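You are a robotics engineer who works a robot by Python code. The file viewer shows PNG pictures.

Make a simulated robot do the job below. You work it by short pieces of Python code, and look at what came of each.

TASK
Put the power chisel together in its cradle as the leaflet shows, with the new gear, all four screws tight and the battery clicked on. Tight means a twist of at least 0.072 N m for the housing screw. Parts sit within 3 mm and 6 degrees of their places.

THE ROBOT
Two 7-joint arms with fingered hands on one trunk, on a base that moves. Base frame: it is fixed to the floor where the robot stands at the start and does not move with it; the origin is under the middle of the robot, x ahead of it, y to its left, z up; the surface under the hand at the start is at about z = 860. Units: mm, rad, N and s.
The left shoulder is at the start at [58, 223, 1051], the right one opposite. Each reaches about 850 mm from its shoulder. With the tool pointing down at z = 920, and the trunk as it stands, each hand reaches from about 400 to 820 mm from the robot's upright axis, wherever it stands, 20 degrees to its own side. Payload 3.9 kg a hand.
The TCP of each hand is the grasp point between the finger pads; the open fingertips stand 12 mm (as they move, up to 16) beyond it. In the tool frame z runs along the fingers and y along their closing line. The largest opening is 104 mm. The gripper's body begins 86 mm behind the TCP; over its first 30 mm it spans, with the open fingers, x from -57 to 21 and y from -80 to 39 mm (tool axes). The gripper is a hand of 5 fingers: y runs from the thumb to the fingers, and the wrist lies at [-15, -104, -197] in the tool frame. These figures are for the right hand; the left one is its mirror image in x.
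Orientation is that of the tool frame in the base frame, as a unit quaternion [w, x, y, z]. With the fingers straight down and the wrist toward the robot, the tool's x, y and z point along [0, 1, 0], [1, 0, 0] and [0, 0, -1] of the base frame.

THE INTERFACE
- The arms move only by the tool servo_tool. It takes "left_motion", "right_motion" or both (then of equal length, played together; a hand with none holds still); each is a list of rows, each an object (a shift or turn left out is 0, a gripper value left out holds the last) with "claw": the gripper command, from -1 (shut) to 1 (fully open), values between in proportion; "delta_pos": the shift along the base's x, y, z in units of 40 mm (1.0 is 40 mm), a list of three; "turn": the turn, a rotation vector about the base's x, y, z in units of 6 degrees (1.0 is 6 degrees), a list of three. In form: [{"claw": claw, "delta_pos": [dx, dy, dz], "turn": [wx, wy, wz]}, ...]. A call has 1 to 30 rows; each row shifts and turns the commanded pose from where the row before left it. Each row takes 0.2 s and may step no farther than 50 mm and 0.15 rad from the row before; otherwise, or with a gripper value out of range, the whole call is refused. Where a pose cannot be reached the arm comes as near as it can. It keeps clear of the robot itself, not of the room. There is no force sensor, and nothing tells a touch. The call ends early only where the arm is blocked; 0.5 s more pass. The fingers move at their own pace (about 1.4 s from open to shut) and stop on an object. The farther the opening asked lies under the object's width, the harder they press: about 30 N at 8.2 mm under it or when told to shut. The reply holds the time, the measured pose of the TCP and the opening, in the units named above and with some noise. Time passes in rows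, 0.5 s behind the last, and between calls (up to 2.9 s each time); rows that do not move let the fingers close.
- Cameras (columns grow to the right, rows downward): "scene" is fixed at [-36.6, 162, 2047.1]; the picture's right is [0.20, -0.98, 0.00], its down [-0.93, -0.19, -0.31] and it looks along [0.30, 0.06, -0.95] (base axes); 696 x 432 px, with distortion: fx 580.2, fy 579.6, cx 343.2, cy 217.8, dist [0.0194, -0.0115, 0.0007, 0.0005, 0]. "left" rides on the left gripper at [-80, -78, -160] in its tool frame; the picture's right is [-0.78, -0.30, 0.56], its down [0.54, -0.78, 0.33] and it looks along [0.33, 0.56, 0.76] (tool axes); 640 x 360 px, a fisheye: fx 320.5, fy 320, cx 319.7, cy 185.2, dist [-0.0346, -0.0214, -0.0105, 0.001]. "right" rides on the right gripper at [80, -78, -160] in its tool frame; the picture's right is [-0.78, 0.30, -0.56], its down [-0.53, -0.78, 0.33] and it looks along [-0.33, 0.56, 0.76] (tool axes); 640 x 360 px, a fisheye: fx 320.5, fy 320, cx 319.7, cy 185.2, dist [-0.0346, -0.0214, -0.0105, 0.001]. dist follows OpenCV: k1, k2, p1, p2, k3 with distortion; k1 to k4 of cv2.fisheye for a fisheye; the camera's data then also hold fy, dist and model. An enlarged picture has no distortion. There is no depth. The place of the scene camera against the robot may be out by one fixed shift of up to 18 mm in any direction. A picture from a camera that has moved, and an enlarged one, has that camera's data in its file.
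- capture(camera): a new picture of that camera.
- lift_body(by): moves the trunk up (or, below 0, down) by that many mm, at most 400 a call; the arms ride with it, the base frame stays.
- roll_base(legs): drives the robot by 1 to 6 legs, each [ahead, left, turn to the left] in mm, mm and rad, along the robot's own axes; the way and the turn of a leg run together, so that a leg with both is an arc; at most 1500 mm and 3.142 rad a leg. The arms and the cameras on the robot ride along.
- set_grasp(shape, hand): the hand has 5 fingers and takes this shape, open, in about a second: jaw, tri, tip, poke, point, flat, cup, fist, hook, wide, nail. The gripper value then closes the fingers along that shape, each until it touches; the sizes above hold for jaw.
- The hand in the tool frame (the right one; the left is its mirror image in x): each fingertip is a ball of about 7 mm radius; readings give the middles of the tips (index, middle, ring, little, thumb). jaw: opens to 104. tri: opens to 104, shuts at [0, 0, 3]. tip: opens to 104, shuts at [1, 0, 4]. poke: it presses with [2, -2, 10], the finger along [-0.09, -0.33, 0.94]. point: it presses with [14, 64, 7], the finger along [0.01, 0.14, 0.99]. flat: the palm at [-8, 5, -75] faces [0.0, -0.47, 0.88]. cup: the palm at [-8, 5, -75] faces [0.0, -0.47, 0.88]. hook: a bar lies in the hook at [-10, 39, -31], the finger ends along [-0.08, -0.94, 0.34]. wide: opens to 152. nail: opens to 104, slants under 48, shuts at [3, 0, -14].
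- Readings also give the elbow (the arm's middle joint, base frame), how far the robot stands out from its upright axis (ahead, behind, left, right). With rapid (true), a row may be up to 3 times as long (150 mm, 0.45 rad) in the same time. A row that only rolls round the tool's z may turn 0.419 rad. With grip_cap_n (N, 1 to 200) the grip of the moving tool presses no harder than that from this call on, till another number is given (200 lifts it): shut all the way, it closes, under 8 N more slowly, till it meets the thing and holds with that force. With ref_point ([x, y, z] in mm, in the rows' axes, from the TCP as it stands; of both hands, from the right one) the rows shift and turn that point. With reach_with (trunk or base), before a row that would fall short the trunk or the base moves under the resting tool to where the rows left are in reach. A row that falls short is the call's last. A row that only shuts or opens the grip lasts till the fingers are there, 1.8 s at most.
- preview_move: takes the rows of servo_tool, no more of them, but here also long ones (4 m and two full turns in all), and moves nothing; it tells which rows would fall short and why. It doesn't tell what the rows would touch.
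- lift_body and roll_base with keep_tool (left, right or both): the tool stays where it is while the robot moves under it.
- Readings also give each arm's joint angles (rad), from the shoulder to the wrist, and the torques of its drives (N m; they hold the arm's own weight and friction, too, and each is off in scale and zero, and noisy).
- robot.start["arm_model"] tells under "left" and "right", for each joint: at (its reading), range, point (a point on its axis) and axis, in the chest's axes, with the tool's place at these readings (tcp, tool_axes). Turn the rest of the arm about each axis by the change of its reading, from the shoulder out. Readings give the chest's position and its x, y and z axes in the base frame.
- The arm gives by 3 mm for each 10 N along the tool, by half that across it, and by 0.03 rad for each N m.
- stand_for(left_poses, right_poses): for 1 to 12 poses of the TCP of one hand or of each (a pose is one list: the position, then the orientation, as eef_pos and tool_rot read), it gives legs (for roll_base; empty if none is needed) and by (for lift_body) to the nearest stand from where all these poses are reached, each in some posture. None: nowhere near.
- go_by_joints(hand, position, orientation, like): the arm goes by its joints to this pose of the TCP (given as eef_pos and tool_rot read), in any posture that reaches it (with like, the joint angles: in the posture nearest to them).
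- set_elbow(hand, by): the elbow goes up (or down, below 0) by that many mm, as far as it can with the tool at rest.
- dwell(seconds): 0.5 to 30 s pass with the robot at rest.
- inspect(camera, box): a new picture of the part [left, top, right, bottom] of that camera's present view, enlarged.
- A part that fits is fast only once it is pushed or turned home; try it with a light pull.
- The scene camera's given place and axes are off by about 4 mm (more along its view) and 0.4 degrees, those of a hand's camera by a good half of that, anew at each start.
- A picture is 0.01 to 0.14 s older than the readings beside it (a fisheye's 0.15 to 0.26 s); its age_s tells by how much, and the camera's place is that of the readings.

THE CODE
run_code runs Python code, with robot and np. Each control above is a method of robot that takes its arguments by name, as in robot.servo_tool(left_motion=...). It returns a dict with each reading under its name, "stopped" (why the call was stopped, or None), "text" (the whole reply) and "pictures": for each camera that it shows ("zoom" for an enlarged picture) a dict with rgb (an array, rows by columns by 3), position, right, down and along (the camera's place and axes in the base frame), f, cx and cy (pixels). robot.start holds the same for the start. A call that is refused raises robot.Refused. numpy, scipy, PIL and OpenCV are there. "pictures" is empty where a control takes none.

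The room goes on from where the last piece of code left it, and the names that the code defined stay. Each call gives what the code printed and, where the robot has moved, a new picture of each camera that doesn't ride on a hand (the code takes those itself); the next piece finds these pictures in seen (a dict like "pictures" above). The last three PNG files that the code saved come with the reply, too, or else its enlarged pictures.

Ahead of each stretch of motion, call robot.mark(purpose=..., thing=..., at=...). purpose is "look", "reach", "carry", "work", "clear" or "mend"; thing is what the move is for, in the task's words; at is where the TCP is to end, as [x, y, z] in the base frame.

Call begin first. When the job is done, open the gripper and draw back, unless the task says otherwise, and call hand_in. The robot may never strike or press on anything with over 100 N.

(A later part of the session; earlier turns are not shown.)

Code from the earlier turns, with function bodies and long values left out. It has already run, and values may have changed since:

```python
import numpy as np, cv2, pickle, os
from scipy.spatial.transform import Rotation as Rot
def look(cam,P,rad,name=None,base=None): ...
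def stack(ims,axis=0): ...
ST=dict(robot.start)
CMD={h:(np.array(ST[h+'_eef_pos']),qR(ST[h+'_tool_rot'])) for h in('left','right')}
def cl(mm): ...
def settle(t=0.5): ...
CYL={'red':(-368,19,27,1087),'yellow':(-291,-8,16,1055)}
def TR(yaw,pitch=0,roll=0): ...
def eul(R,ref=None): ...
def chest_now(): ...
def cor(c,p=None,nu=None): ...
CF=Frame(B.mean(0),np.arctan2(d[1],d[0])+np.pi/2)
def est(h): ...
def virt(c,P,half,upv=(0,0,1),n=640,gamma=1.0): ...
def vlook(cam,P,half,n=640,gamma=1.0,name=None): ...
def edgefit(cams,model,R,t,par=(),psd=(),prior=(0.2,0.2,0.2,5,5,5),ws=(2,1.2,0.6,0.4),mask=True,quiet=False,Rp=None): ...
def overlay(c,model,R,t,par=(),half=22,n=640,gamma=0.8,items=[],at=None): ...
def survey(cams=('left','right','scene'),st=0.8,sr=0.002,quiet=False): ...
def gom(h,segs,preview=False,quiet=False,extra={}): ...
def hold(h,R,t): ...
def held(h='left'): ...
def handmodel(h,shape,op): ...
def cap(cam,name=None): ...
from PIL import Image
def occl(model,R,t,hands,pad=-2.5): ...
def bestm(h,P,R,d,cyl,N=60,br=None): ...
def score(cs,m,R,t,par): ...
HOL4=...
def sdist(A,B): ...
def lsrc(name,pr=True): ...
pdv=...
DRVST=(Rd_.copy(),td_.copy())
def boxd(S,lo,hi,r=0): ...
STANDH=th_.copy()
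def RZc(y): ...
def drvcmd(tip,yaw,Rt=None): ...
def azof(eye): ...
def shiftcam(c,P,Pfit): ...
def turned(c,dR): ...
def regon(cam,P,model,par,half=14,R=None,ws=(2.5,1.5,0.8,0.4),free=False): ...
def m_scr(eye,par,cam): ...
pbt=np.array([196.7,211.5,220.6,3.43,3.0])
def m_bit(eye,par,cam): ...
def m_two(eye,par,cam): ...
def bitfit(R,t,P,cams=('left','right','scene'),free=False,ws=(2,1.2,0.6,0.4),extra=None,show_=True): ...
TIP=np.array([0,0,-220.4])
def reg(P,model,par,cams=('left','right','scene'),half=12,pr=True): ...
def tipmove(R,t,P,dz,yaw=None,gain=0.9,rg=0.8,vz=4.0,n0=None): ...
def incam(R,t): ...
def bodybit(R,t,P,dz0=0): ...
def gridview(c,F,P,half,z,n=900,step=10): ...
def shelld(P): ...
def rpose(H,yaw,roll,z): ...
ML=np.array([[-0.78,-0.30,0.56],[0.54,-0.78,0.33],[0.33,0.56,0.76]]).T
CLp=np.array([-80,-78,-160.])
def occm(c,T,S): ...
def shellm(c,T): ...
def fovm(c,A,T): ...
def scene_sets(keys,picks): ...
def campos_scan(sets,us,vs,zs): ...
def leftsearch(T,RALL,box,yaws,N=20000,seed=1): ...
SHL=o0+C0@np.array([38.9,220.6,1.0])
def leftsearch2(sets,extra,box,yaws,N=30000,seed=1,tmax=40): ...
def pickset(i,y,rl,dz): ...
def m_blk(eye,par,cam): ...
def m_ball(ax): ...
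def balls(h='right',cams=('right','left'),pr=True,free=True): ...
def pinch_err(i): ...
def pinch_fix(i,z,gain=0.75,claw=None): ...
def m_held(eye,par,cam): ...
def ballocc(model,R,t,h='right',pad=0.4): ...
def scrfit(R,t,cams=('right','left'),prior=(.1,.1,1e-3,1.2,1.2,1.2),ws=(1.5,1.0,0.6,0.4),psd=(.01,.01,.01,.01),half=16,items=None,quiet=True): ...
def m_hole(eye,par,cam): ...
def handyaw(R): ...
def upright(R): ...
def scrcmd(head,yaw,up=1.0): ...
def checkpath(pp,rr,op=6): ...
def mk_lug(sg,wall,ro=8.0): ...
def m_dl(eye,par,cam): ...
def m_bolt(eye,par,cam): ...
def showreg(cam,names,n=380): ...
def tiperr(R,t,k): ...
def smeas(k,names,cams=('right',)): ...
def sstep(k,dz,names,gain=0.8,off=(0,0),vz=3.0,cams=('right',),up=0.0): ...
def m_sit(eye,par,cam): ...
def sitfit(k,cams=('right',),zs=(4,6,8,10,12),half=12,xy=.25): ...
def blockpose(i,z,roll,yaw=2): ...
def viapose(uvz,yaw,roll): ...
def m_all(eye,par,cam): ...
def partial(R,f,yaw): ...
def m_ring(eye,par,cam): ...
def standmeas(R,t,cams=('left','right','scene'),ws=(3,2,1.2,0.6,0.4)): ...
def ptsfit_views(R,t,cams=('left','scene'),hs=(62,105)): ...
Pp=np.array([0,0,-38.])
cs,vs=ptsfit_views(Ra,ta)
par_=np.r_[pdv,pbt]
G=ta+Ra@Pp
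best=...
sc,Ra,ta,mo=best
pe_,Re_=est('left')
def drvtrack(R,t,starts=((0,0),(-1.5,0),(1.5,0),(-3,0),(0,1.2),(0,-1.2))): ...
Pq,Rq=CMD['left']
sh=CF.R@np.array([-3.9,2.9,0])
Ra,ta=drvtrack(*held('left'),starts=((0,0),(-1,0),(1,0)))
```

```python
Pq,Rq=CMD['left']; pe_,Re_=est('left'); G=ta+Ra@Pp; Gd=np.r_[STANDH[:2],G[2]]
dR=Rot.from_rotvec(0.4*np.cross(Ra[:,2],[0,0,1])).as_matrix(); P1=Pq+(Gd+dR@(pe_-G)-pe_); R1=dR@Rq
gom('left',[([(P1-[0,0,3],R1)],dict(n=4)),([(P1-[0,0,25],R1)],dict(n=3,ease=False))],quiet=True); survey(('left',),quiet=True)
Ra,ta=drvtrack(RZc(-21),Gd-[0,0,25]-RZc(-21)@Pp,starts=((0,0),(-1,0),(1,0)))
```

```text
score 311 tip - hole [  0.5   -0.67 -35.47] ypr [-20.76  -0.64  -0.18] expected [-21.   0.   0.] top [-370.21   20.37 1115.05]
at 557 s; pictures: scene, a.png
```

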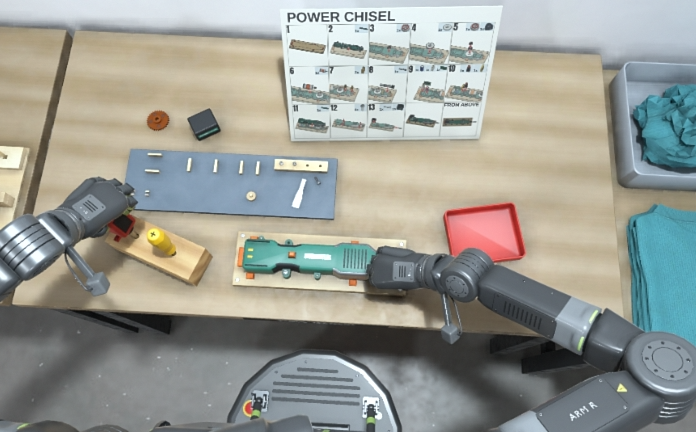

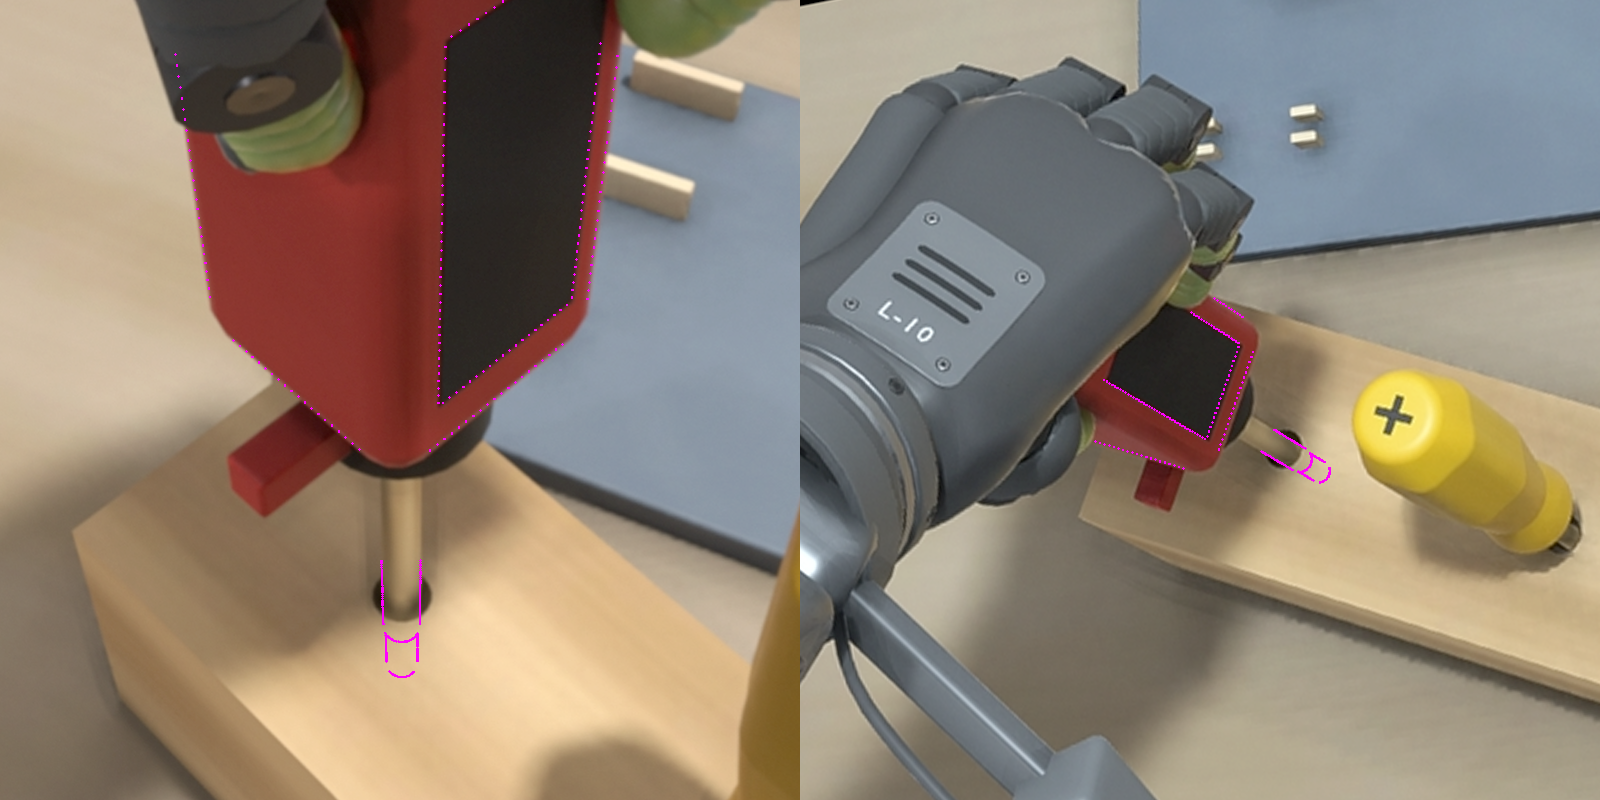

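```python
Pq,Rq=CMD['left']; P1=Pq+CF.R@[1.2,-0.6,-27]
gom('left',[([(P1,Rq)],dict(n=3)),([(P1,Rq)],dict(n=3,claw=cl(72)))],quiet=True); settle(); survey(('left',),quiet=True)
print(ST['left_fingertips'])
Ra,ta=drvtrack(RZc(-21),DRVST[1],starts=((0,0),))
```

```text
[[-5.1, 43.7, 3.4], [12.5, 43.0, 3.5], [27.7, 43.2, -0.7], [43.4, 44.8, -13.3], [-0.4, -43.6, 2.2]]
score 274 tip - hole [  0.15  -0.15 -63.74] ypr [-20.75  -0.73  -0.4 ] expected [-21.   0.   0.] top [-370.57   21.8  1086.78]
at 560 s; pictures: scene, a.png
```

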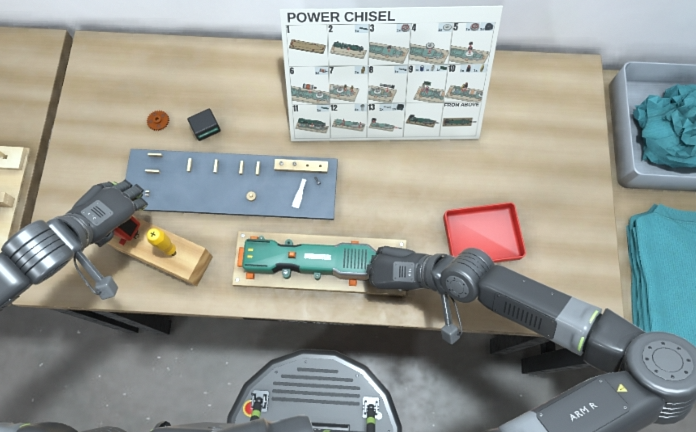

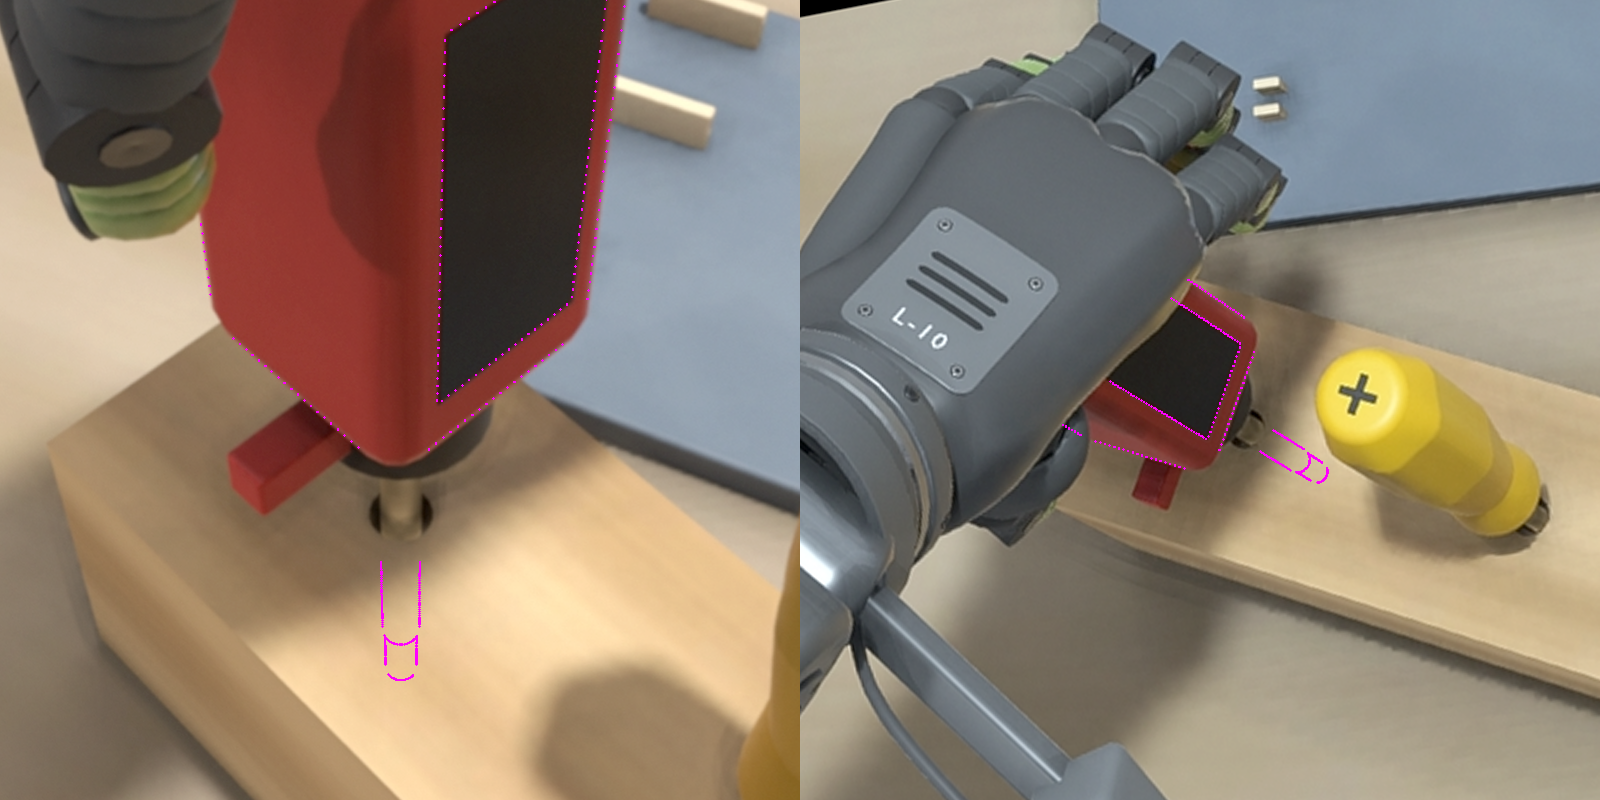

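```python
DRVST=(Ra.copy(),ta.copy()); CYL['red']=(-370,21,27,1087)
LEMP=handmodel('left','nail',20)[0]
setsF=scene_sets(('hf','nf'),((0,5,16),(1,5,16)))
def leftsearch3(sets,extra,box,N=40000,seed=1):
    rng_=np.random.default_rng(seed); cand=[]; T=np.concatenate([t for S,t,sh in sets]+[extra]); RALL=np.concatenate([S[::3] for S,t,sh in sets])
    for i in range(N):
        cp=CF.w([rng_.uniform(*b) for b in box]); yw,pt,rl=rng_.uniform(-130,20),rng_.uniform(-60,10),rng_.uniform(-70,40)
        R=TR(yw,pt,rl); P=cp-R@CLp; Wr=P+R@[15,-104,-197]
        if not 330<np.linalg.norm(Wr-SHL)<600: continue
        fv=fovm(cp,R@ML,T).min()
        if fv<2: continue
        S=np.c_[P+LEMP[:,:3]@R.T,LEMP[:,3]]
        if (S[:,2]-S[:,3]).min()<915: continue
        oc=occm(cp,T,S).min()
        if oc<6: continue
        dr=sdist(S[::2],RALL)
        if dr<45: continue
        mg=[min(occm(cp,t,S_).min(),shellm(cp,t).min() if sh else 99) for S_,t,sh in sets]
        if min(mg)<2.0: continue
        m,q=bestm('left',P,R,(0,0,0),CYL,N=25)
        if m>0.3: cand.append((m,CF.l(cp),CF.l(P),(yw,pt,rl),np.round(mg,1),np.round([fv,oc,dr]),q))
    cand.sort(key=lambda x:-(min(x[0],0.7)*6+x[4].min())); print(len(cand))
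    for x in cand[:14]: print('m %.2f'%x[0],x[1].round(0),x[2].round(0),np.round(x[3],0),x[4],x[5],x[6].round(1))
    return cand
o0,C0=chest_now()
cand=leftsearch3(setsF,np.array([HOL4['hf']+[0,0,25],HOL4['nf']+[0,0,25]]),((-420,-220),(110,230),(1000,1150)))
```

```text
0
at 560 s; pictures: none, as the robot has not moved
```

```python
for n in ['gom','gom2','grip','cl','shape','settle','mark','est','aim','hold','held','cmd_for','nudge','blockpose','viapose','rpose','pinch_err','pinch_fix','balls','scrfit','scrcmd','tiperr','smeas','sstep','sitfit']:
    try:
        print('#####',n); 
        r=lsrc(n)
        if r: print(r)
    except Exception as ex_: print('ERR',n,ex_)
```

```text
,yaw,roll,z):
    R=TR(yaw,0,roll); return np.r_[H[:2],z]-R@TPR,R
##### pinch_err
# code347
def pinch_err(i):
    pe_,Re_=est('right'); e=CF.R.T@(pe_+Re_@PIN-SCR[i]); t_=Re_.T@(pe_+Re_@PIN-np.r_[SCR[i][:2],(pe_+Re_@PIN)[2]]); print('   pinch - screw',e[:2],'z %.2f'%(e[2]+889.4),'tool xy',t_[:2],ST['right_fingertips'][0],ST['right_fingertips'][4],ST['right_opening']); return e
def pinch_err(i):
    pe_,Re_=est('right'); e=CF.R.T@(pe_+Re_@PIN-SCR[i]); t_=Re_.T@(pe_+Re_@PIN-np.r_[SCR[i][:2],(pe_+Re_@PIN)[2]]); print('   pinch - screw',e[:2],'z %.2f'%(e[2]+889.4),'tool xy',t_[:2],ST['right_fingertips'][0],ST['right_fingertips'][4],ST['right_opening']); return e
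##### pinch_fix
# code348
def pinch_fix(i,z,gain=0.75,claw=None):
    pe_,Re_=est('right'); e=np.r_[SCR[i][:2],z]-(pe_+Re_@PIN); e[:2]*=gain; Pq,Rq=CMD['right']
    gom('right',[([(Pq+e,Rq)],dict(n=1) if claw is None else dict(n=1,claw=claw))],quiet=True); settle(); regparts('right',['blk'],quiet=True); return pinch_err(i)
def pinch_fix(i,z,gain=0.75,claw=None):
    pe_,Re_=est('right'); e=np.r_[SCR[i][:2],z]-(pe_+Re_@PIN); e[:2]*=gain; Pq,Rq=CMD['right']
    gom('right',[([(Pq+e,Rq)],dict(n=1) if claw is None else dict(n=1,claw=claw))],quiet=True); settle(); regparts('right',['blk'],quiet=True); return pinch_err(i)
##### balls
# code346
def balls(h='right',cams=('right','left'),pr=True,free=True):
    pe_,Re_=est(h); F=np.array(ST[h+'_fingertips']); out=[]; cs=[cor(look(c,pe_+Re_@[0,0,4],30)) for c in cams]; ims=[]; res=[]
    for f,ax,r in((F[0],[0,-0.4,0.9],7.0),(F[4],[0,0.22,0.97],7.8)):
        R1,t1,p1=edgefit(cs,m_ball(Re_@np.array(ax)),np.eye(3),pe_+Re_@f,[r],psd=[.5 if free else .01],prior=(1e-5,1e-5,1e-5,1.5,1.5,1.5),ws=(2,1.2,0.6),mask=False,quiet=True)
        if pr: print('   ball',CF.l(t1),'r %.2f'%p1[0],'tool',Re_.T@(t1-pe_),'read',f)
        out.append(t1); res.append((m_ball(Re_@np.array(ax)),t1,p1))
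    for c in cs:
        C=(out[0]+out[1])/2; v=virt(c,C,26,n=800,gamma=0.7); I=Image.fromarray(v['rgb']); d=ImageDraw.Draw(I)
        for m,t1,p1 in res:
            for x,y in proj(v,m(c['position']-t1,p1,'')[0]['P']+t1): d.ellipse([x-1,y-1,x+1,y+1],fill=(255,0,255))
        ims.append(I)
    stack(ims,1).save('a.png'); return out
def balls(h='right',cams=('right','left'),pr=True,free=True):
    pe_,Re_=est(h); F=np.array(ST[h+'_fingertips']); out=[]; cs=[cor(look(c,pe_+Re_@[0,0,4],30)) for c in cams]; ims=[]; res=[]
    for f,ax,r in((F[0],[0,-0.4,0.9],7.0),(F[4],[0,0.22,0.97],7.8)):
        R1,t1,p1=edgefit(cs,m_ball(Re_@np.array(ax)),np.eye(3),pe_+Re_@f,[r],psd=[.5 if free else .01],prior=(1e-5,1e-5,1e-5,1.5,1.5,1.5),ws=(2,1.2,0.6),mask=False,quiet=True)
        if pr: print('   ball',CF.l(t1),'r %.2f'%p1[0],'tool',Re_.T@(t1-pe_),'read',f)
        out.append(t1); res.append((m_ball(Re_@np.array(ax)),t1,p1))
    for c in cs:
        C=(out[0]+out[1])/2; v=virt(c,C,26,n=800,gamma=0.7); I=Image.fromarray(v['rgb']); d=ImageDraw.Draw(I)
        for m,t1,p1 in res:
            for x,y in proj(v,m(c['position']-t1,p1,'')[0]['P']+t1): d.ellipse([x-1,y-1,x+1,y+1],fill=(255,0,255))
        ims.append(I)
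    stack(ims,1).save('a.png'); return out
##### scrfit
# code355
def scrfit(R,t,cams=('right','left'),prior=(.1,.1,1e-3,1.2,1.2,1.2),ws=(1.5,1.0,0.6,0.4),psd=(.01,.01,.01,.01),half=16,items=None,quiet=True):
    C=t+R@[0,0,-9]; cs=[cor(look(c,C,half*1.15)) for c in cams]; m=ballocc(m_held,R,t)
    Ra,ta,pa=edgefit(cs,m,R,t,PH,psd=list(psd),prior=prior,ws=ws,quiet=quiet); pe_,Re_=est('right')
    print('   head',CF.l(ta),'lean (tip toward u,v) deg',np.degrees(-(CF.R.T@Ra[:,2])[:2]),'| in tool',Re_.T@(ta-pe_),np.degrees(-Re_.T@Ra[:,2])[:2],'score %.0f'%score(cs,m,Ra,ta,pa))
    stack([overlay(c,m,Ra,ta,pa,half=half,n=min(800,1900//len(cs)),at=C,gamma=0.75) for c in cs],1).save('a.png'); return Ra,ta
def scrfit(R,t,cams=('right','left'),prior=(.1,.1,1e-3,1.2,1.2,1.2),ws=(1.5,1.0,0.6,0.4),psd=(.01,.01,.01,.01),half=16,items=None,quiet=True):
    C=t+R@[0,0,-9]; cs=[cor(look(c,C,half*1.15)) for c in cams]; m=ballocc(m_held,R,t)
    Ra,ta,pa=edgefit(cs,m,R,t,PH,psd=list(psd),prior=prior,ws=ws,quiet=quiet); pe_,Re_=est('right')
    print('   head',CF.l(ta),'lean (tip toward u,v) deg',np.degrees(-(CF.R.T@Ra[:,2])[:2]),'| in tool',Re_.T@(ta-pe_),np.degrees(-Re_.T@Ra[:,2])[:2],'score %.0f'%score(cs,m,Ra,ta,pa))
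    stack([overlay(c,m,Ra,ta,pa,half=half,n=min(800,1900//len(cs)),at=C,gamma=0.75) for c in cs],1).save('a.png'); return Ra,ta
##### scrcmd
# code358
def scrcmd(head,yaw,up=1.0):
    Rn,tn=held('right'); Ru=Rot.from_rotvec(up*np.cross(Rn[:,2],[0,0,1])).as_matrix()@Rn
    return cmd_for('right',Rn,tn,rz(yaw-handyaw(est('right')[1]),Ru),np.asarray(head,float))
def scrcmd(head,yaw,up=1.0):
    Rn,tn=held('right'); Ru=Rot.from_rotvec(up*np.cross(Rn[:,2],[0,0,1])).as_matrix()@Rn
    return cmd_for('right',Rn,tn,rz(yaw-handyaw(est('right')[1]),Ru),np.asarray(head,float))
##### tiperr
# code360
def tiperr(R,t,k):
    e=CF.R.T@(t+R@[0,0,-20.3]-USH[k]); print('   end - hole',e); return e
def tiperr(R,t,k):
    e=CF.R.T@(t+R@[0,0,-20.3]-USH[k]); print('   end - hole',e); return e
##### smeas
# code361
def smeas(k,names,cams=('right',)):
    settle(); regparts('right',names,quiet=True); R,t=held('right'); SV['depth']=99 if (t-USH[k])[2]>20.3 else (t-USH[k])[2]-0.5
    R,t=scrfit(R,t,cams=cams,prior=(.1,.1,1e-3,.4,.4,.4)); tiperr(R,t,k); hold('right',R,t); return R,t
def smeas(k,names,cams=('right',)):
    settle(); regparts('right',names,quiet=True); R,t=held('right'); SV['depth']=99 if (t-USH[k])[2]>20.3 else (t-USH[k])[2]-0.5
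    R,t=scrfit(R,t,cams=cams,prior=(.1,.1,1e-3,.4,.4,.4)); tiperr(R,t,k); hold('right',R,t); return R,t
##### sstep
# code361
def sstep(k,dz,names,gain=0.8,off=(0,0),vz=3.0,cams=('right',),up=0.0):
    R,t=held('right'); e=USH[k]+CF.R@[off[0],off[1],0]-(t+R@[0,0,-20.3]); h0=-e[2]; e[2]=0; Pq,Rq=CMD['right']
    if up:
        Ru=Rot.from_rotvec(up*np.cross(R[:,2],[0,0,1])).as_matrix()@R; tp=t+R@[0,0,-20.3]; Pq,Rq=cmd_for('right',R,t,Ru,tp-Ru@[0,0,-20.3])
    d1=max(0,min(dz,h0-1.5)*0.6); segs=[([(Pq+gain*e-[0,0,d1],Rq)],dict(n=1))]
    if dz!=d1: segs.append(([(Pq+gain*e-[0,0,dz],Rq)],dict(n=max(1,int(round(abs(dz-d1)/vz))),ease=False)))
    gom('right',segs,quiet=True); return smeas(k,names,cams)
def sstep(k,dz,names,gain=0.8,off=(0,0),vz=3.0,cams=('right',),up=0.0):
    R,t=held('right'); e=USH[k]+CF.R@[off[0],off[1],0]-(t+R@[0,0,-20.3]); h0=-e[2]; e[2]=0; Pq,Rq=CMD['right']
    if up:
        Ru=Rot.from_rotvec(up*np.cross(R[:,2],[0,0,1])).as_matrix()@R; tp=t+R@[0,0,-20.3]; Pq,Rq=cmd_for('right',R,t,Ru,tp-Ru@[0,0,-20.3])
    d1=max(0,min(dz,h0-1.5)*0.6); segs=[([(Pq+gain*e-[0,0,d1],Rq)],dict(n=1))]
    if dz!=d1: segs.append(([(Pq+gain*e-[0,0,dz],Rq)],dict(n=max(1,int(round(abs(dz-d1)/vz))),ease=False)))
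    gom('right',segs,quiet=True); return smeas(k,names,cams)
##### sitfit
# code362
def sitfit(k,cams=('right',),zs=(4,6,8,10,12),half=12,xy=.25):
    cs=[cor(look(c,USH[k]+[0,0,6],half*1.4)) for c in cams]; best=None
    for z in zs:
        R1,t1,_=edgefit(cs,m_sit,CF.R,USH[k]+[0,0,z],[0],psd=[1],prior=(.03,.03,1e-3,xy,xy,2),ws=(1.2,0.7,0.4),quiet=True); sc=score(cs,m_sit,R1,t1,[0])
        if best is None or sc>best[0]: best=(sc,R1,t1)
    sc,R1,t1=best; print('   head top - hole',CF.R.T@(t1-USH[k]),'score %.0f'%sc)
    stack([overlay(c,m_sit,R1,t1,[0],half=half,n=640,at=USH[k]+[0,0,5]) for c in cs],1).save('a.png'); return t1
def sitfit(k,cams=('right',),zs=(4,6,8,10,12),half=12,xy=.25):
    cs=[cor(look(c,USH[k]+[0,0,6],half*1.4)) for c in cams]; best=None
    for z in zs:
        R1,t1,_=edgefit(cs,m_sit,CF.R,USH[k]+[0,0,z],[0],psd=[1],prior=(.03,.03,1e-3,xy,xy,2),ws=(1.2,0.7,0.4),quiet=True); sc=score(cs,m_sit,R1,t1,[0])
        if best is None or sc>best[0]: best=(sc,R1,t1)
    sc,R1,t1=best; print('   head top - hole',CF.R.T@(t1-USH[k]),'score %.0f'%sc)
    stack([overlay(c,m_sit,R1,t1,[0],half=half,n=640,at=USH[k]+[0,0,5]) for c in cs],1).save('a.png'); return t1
at 560 s; pictures: none, as the robot has not moved
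```

```python
for n in ['gom','gom2','grip','cl','shape','settle','mark','est','aim','hold','held','cmd_for','nudge']:
    try:
        _=lsrc(n)
    except Exception as ex_: print('ERR',n,ex_)
```

```text
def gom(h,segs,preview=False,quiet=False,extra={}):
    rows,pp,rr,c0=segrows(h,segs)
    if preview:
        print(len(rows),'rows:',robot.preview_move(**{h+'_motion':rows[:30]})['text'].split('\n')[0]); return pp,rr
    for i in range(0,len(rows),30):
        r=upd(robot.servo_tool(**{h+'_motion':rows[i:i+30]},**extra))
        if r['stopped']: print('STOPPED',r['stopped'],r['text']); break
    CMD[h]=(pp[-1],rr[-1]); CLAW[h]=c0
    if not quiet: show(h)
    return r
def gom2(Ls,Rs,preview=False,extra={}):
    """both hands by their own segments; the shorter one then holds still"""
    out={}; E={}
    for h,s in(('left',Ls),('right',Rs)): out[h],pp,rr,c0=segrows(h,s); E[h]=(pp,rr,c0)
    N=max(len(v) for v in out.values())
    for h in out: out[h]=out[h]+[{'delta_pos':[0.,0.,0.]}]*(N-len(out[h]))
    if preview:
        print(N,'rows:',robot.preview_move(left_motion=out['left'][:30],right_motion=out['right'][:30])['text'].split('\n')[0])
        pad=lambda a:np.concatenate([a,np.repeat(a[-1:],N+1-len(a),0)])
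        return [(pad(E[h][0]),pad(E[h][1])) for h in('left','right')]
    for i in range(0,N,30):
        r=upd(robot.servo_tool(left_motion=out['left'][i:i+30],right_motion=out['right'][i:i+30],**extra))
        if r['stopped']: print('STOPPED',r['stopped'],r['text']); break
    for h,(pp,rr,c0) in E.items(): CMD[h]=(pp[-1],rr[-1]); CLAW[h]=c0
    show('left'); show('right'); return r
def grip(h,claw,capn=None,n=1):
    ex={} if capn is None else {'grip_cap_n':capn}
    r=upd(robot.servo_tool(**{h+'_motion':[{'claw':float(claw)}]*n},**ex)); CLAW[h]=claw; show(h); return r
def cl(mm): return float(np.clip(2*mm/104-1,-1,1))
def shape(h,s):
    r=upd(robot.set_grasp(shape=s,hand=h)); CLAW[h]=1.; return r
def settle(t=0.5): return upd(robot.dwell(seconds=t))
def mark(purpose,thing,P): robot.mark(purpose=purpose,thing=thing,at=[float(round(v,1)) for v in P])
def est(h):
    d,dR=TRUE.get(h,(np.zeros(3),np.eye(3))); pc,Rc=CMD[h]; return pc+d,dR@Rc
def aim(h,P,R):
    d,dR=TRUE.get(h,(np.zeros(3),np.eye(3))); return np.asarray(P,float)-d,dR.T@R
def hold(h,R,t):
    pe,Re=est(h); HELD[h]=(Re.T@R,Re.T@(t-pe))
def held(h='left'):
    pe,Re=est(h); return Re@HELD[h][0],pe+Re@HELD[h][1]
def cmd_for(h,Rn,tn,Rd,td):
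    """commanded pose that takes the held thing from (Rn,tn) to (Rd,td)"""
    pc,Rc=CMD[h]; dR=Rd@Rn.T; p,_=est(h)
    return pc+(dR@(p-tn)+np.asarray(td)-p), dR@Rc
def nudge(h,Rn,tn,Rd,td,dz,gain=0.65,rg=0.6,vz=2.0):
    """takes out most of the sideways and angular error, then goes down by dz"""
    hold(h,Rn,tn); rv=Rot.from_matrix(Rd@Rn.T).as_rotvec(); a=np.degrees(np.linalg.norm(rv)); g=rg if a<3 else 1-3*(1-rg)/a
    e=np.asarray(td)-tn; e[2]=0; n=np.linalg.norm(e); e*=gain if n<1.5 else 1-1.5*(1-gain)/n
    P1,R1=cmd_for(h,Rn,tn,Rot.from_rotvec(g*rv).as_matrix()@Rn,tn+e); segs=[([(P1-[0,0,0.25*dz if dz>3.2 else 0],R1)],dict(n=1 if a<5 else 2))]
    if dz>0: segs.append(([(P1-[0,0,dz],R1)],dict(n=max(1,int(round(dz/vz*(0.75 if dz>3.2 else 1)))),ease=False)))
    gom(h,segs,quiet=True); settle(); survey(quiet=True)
at 560 s; pictures: none, as the robot has not moved
```

```python
for n in ['lsrc','blockpose','viapose','regparts','path_clear','worst_clear','sols3','bestm','prevposes','handclear','TR','handyaw']:
    try:
        _=lsrc(n)
    except Exception as ex_: print('ERR',n,ex_)
```

```text
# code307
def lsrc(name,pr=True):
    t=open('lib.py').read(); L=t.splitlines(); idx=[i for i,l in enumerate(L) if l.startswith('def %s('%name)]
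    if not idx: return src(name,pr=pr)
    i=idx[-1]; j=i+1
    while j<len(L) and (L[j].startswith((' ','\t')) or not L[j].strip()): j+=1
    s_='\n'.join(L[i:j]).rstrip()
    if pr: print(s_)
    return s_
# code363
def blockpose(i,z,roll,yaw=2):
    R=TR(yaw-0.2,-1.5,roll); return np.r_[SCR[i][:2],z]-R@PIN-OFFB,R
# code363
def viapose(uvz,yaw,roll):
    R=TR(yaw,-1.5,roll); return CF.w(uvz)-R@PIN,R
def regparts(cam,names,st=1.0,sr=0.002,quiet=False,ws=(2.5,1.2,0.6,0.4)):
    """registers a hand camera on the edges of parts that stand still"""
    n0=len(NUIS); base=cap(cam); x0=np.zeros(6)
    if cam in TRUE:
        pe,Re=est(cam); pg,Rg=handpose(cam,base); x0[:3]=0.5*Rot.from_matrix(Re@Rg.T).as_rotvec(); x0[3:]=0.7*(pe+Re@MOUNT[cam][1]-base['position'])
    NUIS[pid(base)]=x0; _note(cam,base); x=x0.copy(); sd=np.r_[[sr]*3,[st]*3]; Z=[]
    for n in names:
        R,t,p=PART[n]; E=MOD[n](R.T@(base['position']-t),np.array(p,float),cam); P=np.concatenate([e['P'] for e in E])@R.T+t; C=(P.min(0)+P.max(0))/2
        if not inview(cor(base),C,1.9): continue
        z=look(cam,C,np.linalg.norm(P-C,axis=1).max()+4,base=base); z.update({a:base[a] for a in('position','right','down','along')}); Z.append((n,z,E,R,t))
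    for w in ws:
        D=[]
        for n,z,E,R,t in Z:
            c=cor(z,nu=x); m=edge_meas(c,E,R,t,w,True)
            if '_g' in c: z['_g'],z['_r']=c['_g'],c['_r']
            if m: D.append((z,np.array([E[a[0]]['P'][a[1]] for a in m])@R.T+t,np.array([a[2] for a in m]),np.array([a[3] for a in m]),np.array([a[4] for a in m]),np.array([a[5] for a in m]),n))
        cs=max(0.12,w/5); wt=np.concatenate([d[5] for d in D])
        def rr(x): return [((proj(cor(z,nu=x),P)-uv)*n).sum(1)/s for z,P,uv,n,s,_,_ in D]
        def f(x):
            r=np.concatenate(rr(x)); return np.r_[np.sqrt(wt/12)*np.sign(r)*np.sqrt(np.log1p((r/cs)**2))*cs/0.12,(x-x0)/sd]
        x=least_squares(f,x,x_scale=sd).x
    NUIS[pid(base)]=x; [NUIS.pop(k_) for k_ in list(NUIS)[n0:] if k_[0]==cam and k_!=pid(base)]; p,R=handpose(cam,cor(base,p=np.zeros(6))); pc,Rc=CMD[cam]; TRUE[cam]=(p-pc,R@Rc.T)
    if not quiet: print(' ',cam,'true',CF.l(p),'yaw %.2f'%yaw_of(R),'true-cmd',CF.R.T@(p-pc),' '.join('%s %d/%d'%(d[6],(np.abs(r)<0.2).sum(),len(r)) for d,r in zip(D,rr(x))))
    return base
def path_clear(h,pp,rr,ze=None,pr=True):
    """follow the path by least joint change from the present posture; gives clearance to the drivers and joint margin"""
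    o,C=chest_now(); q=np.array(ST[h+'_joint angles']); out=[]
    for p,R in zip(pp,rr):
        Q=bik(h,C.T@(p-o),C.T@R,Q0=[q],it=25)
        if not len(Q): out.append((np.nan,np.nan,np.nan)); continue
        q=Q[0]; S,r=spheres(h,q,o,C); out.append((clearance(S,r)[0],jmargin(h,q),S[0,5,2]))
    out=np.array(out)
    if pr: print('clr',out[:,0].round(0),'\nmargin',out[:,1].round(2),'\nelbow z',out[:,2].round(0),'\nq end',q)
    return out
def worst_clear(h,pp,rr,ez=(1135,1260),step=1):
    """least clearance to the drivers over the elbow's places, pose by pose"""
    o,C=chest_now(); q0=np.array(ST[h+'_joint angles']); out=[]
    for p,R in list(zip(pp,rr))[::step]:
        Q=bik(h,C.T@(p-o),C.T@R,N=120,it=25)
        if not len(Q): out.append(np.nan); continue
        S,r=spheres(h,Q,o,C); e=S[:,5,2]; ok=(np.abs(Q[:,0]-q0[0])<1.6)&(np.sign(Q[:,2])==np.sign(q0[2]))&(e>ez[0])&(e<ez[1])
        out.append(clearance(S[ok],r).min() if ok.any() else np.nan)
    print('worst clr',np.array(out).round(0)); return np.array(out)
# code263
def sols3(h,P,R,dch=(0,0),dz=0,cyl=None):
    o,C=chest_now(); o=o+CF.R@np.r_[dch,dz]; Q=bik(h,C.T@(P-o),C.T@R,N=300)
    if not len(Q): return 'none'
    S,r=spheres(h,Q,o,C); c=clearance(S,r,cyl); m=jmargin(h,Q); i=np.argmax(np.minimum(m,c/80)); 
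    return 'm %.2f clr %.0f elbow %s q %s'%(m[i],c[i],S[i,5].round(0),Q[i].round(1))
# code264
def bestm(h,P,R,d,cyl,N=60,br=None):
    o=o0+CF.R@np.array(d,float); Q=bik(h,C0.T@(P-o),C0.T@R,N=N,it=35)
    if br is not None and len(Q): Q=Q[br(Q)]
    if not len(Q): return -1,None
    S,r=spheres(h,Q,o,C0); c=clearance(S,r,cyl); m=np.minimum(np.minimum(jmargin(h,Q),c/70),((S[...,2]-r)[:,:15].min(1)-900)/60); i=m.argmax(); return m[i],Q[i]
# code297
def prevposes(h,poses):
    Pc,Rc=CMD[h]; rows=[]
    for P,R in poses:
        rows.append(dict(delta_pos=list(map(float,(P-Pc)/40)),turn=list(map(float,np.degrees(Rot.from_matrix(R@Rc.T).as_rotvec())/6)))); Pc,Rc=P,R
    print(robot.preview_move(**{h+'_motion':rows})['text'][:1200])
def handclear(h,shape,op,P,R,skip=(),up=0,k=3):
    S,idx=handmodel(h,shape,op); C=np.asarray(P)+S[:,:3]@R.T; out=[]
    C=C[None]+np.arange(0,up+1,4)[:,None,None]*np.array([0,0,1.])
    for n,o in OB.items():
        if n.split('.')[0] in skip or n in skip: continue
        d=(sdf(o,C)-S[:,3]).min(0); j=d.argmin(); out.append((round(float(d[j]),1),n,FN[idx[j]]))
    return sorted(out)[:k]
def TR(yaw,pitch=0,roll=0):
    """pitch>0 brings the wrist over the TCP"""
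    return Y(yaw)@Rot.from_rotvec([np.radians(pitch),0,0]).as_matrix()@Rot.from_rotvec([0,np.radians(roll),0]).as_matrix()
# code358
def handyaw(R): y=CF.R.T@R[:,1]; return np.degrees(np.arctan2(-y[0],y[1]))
at 560 s; pictures: none, as the robot has not moved
```

```python
import glob
fs=sorted(glob.glob('*.py')); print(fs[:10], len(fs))
_=lsrc('src'); _=lsrc('segrows'); _=lsrc('vlook'); _=lsrc('look'); _=lsrc('gridview'); _=lsrc('topview'); _=lsrc('stack'); _=lsrc('cap')
c=cap('scene'); Image.fromarray(c['rgb']).resize((1392,864),Image.LANCZOS).save('a.png')
stack([Image.fromarray(cap('left')['rgb']),Image.fromarray(cap('right')['rgb'])],1).save('b.png')
```

```text
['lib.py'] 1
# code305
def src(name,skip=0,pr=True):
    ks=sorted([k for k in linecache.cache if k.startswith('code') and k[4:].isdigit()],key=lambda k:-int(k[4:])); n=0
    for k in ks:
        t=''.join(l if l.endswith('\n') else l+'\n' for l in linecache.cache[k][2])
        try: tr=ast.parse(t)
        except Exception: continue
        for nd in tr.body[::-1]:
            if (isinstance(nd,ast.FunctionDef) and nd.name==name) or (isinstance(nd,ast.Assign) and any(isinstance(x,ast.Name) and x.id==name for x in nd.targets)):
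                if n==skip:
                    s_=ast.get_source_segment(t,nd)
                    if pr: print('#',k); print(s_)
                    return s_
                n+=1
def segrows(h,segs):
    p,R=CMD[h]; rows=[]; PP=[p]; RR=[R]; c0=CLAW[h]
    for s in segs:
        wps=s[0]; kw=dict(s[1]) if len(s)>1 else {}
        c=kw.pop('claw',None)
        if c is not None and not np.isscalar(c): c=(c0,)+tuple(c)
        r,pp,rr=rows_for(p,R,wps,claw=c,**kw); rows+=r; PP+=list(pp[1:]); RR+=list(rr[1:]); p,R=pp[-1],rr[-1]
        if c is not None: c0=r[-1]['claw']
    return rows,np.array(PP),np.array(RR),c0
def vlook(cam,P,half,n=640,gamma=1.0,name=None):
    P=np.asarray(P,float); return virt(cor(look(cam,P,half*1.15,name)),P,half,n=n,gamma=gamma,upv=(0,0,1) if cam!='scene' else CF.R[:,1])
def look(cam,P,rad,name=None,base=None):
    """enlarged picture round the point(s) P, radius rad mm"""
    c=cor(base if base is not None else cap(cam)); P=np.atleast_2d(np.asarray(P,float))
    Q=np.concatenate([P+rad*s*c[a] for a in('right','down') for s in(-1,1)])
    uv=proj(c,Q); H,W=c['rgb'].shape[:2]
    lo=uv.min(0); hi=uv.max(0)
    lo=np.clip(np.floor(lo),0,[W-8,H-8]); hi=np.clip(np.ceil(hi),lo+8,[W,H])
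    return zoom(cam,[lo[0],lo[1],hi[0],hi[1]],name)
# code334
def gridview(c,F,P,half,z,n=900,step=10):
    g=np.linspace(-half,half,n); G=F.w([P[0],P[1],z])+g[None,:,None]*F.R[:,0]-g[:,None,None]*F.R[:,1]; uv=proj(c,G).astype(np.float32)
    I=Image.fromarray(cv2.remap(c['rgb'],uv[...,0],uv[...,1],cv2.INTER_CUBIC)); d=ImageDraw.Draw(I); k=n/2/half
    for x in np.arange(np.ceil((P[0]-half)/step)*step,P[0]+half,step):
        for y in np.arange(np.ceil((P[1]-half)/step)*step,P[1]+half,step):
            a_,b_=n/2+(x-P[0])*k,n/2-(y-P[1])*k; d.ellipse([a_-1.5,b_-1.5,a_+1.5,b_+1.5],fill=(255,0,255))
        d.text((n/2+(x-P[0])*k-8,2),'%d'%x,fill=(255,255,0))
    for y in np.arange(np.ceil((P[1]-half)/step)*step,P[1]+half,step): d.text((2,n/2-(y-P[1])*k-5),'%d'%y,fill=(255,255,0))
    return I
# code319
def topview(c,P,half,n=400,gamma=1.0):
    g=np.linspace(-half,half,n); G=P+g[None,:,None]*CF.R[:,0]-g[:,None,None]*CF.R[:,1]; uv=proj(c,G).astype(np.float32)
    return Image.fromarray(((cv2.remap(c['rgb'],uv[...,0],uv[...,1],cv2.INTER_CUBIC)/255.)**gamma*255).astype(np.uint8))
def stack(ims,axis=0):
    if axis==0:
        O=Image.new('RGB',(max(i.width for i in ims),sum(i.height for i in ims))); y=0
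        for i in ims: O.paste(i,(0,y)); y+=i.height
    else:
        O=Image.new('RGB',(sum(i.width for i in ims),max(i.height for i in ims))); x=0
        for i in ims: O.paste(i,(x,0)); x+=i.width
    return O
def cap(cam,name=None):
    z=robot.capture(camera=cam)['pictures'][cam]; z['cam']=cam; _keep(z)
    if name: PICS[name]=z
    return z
at 560 s; pictures: a.png, b.png
```

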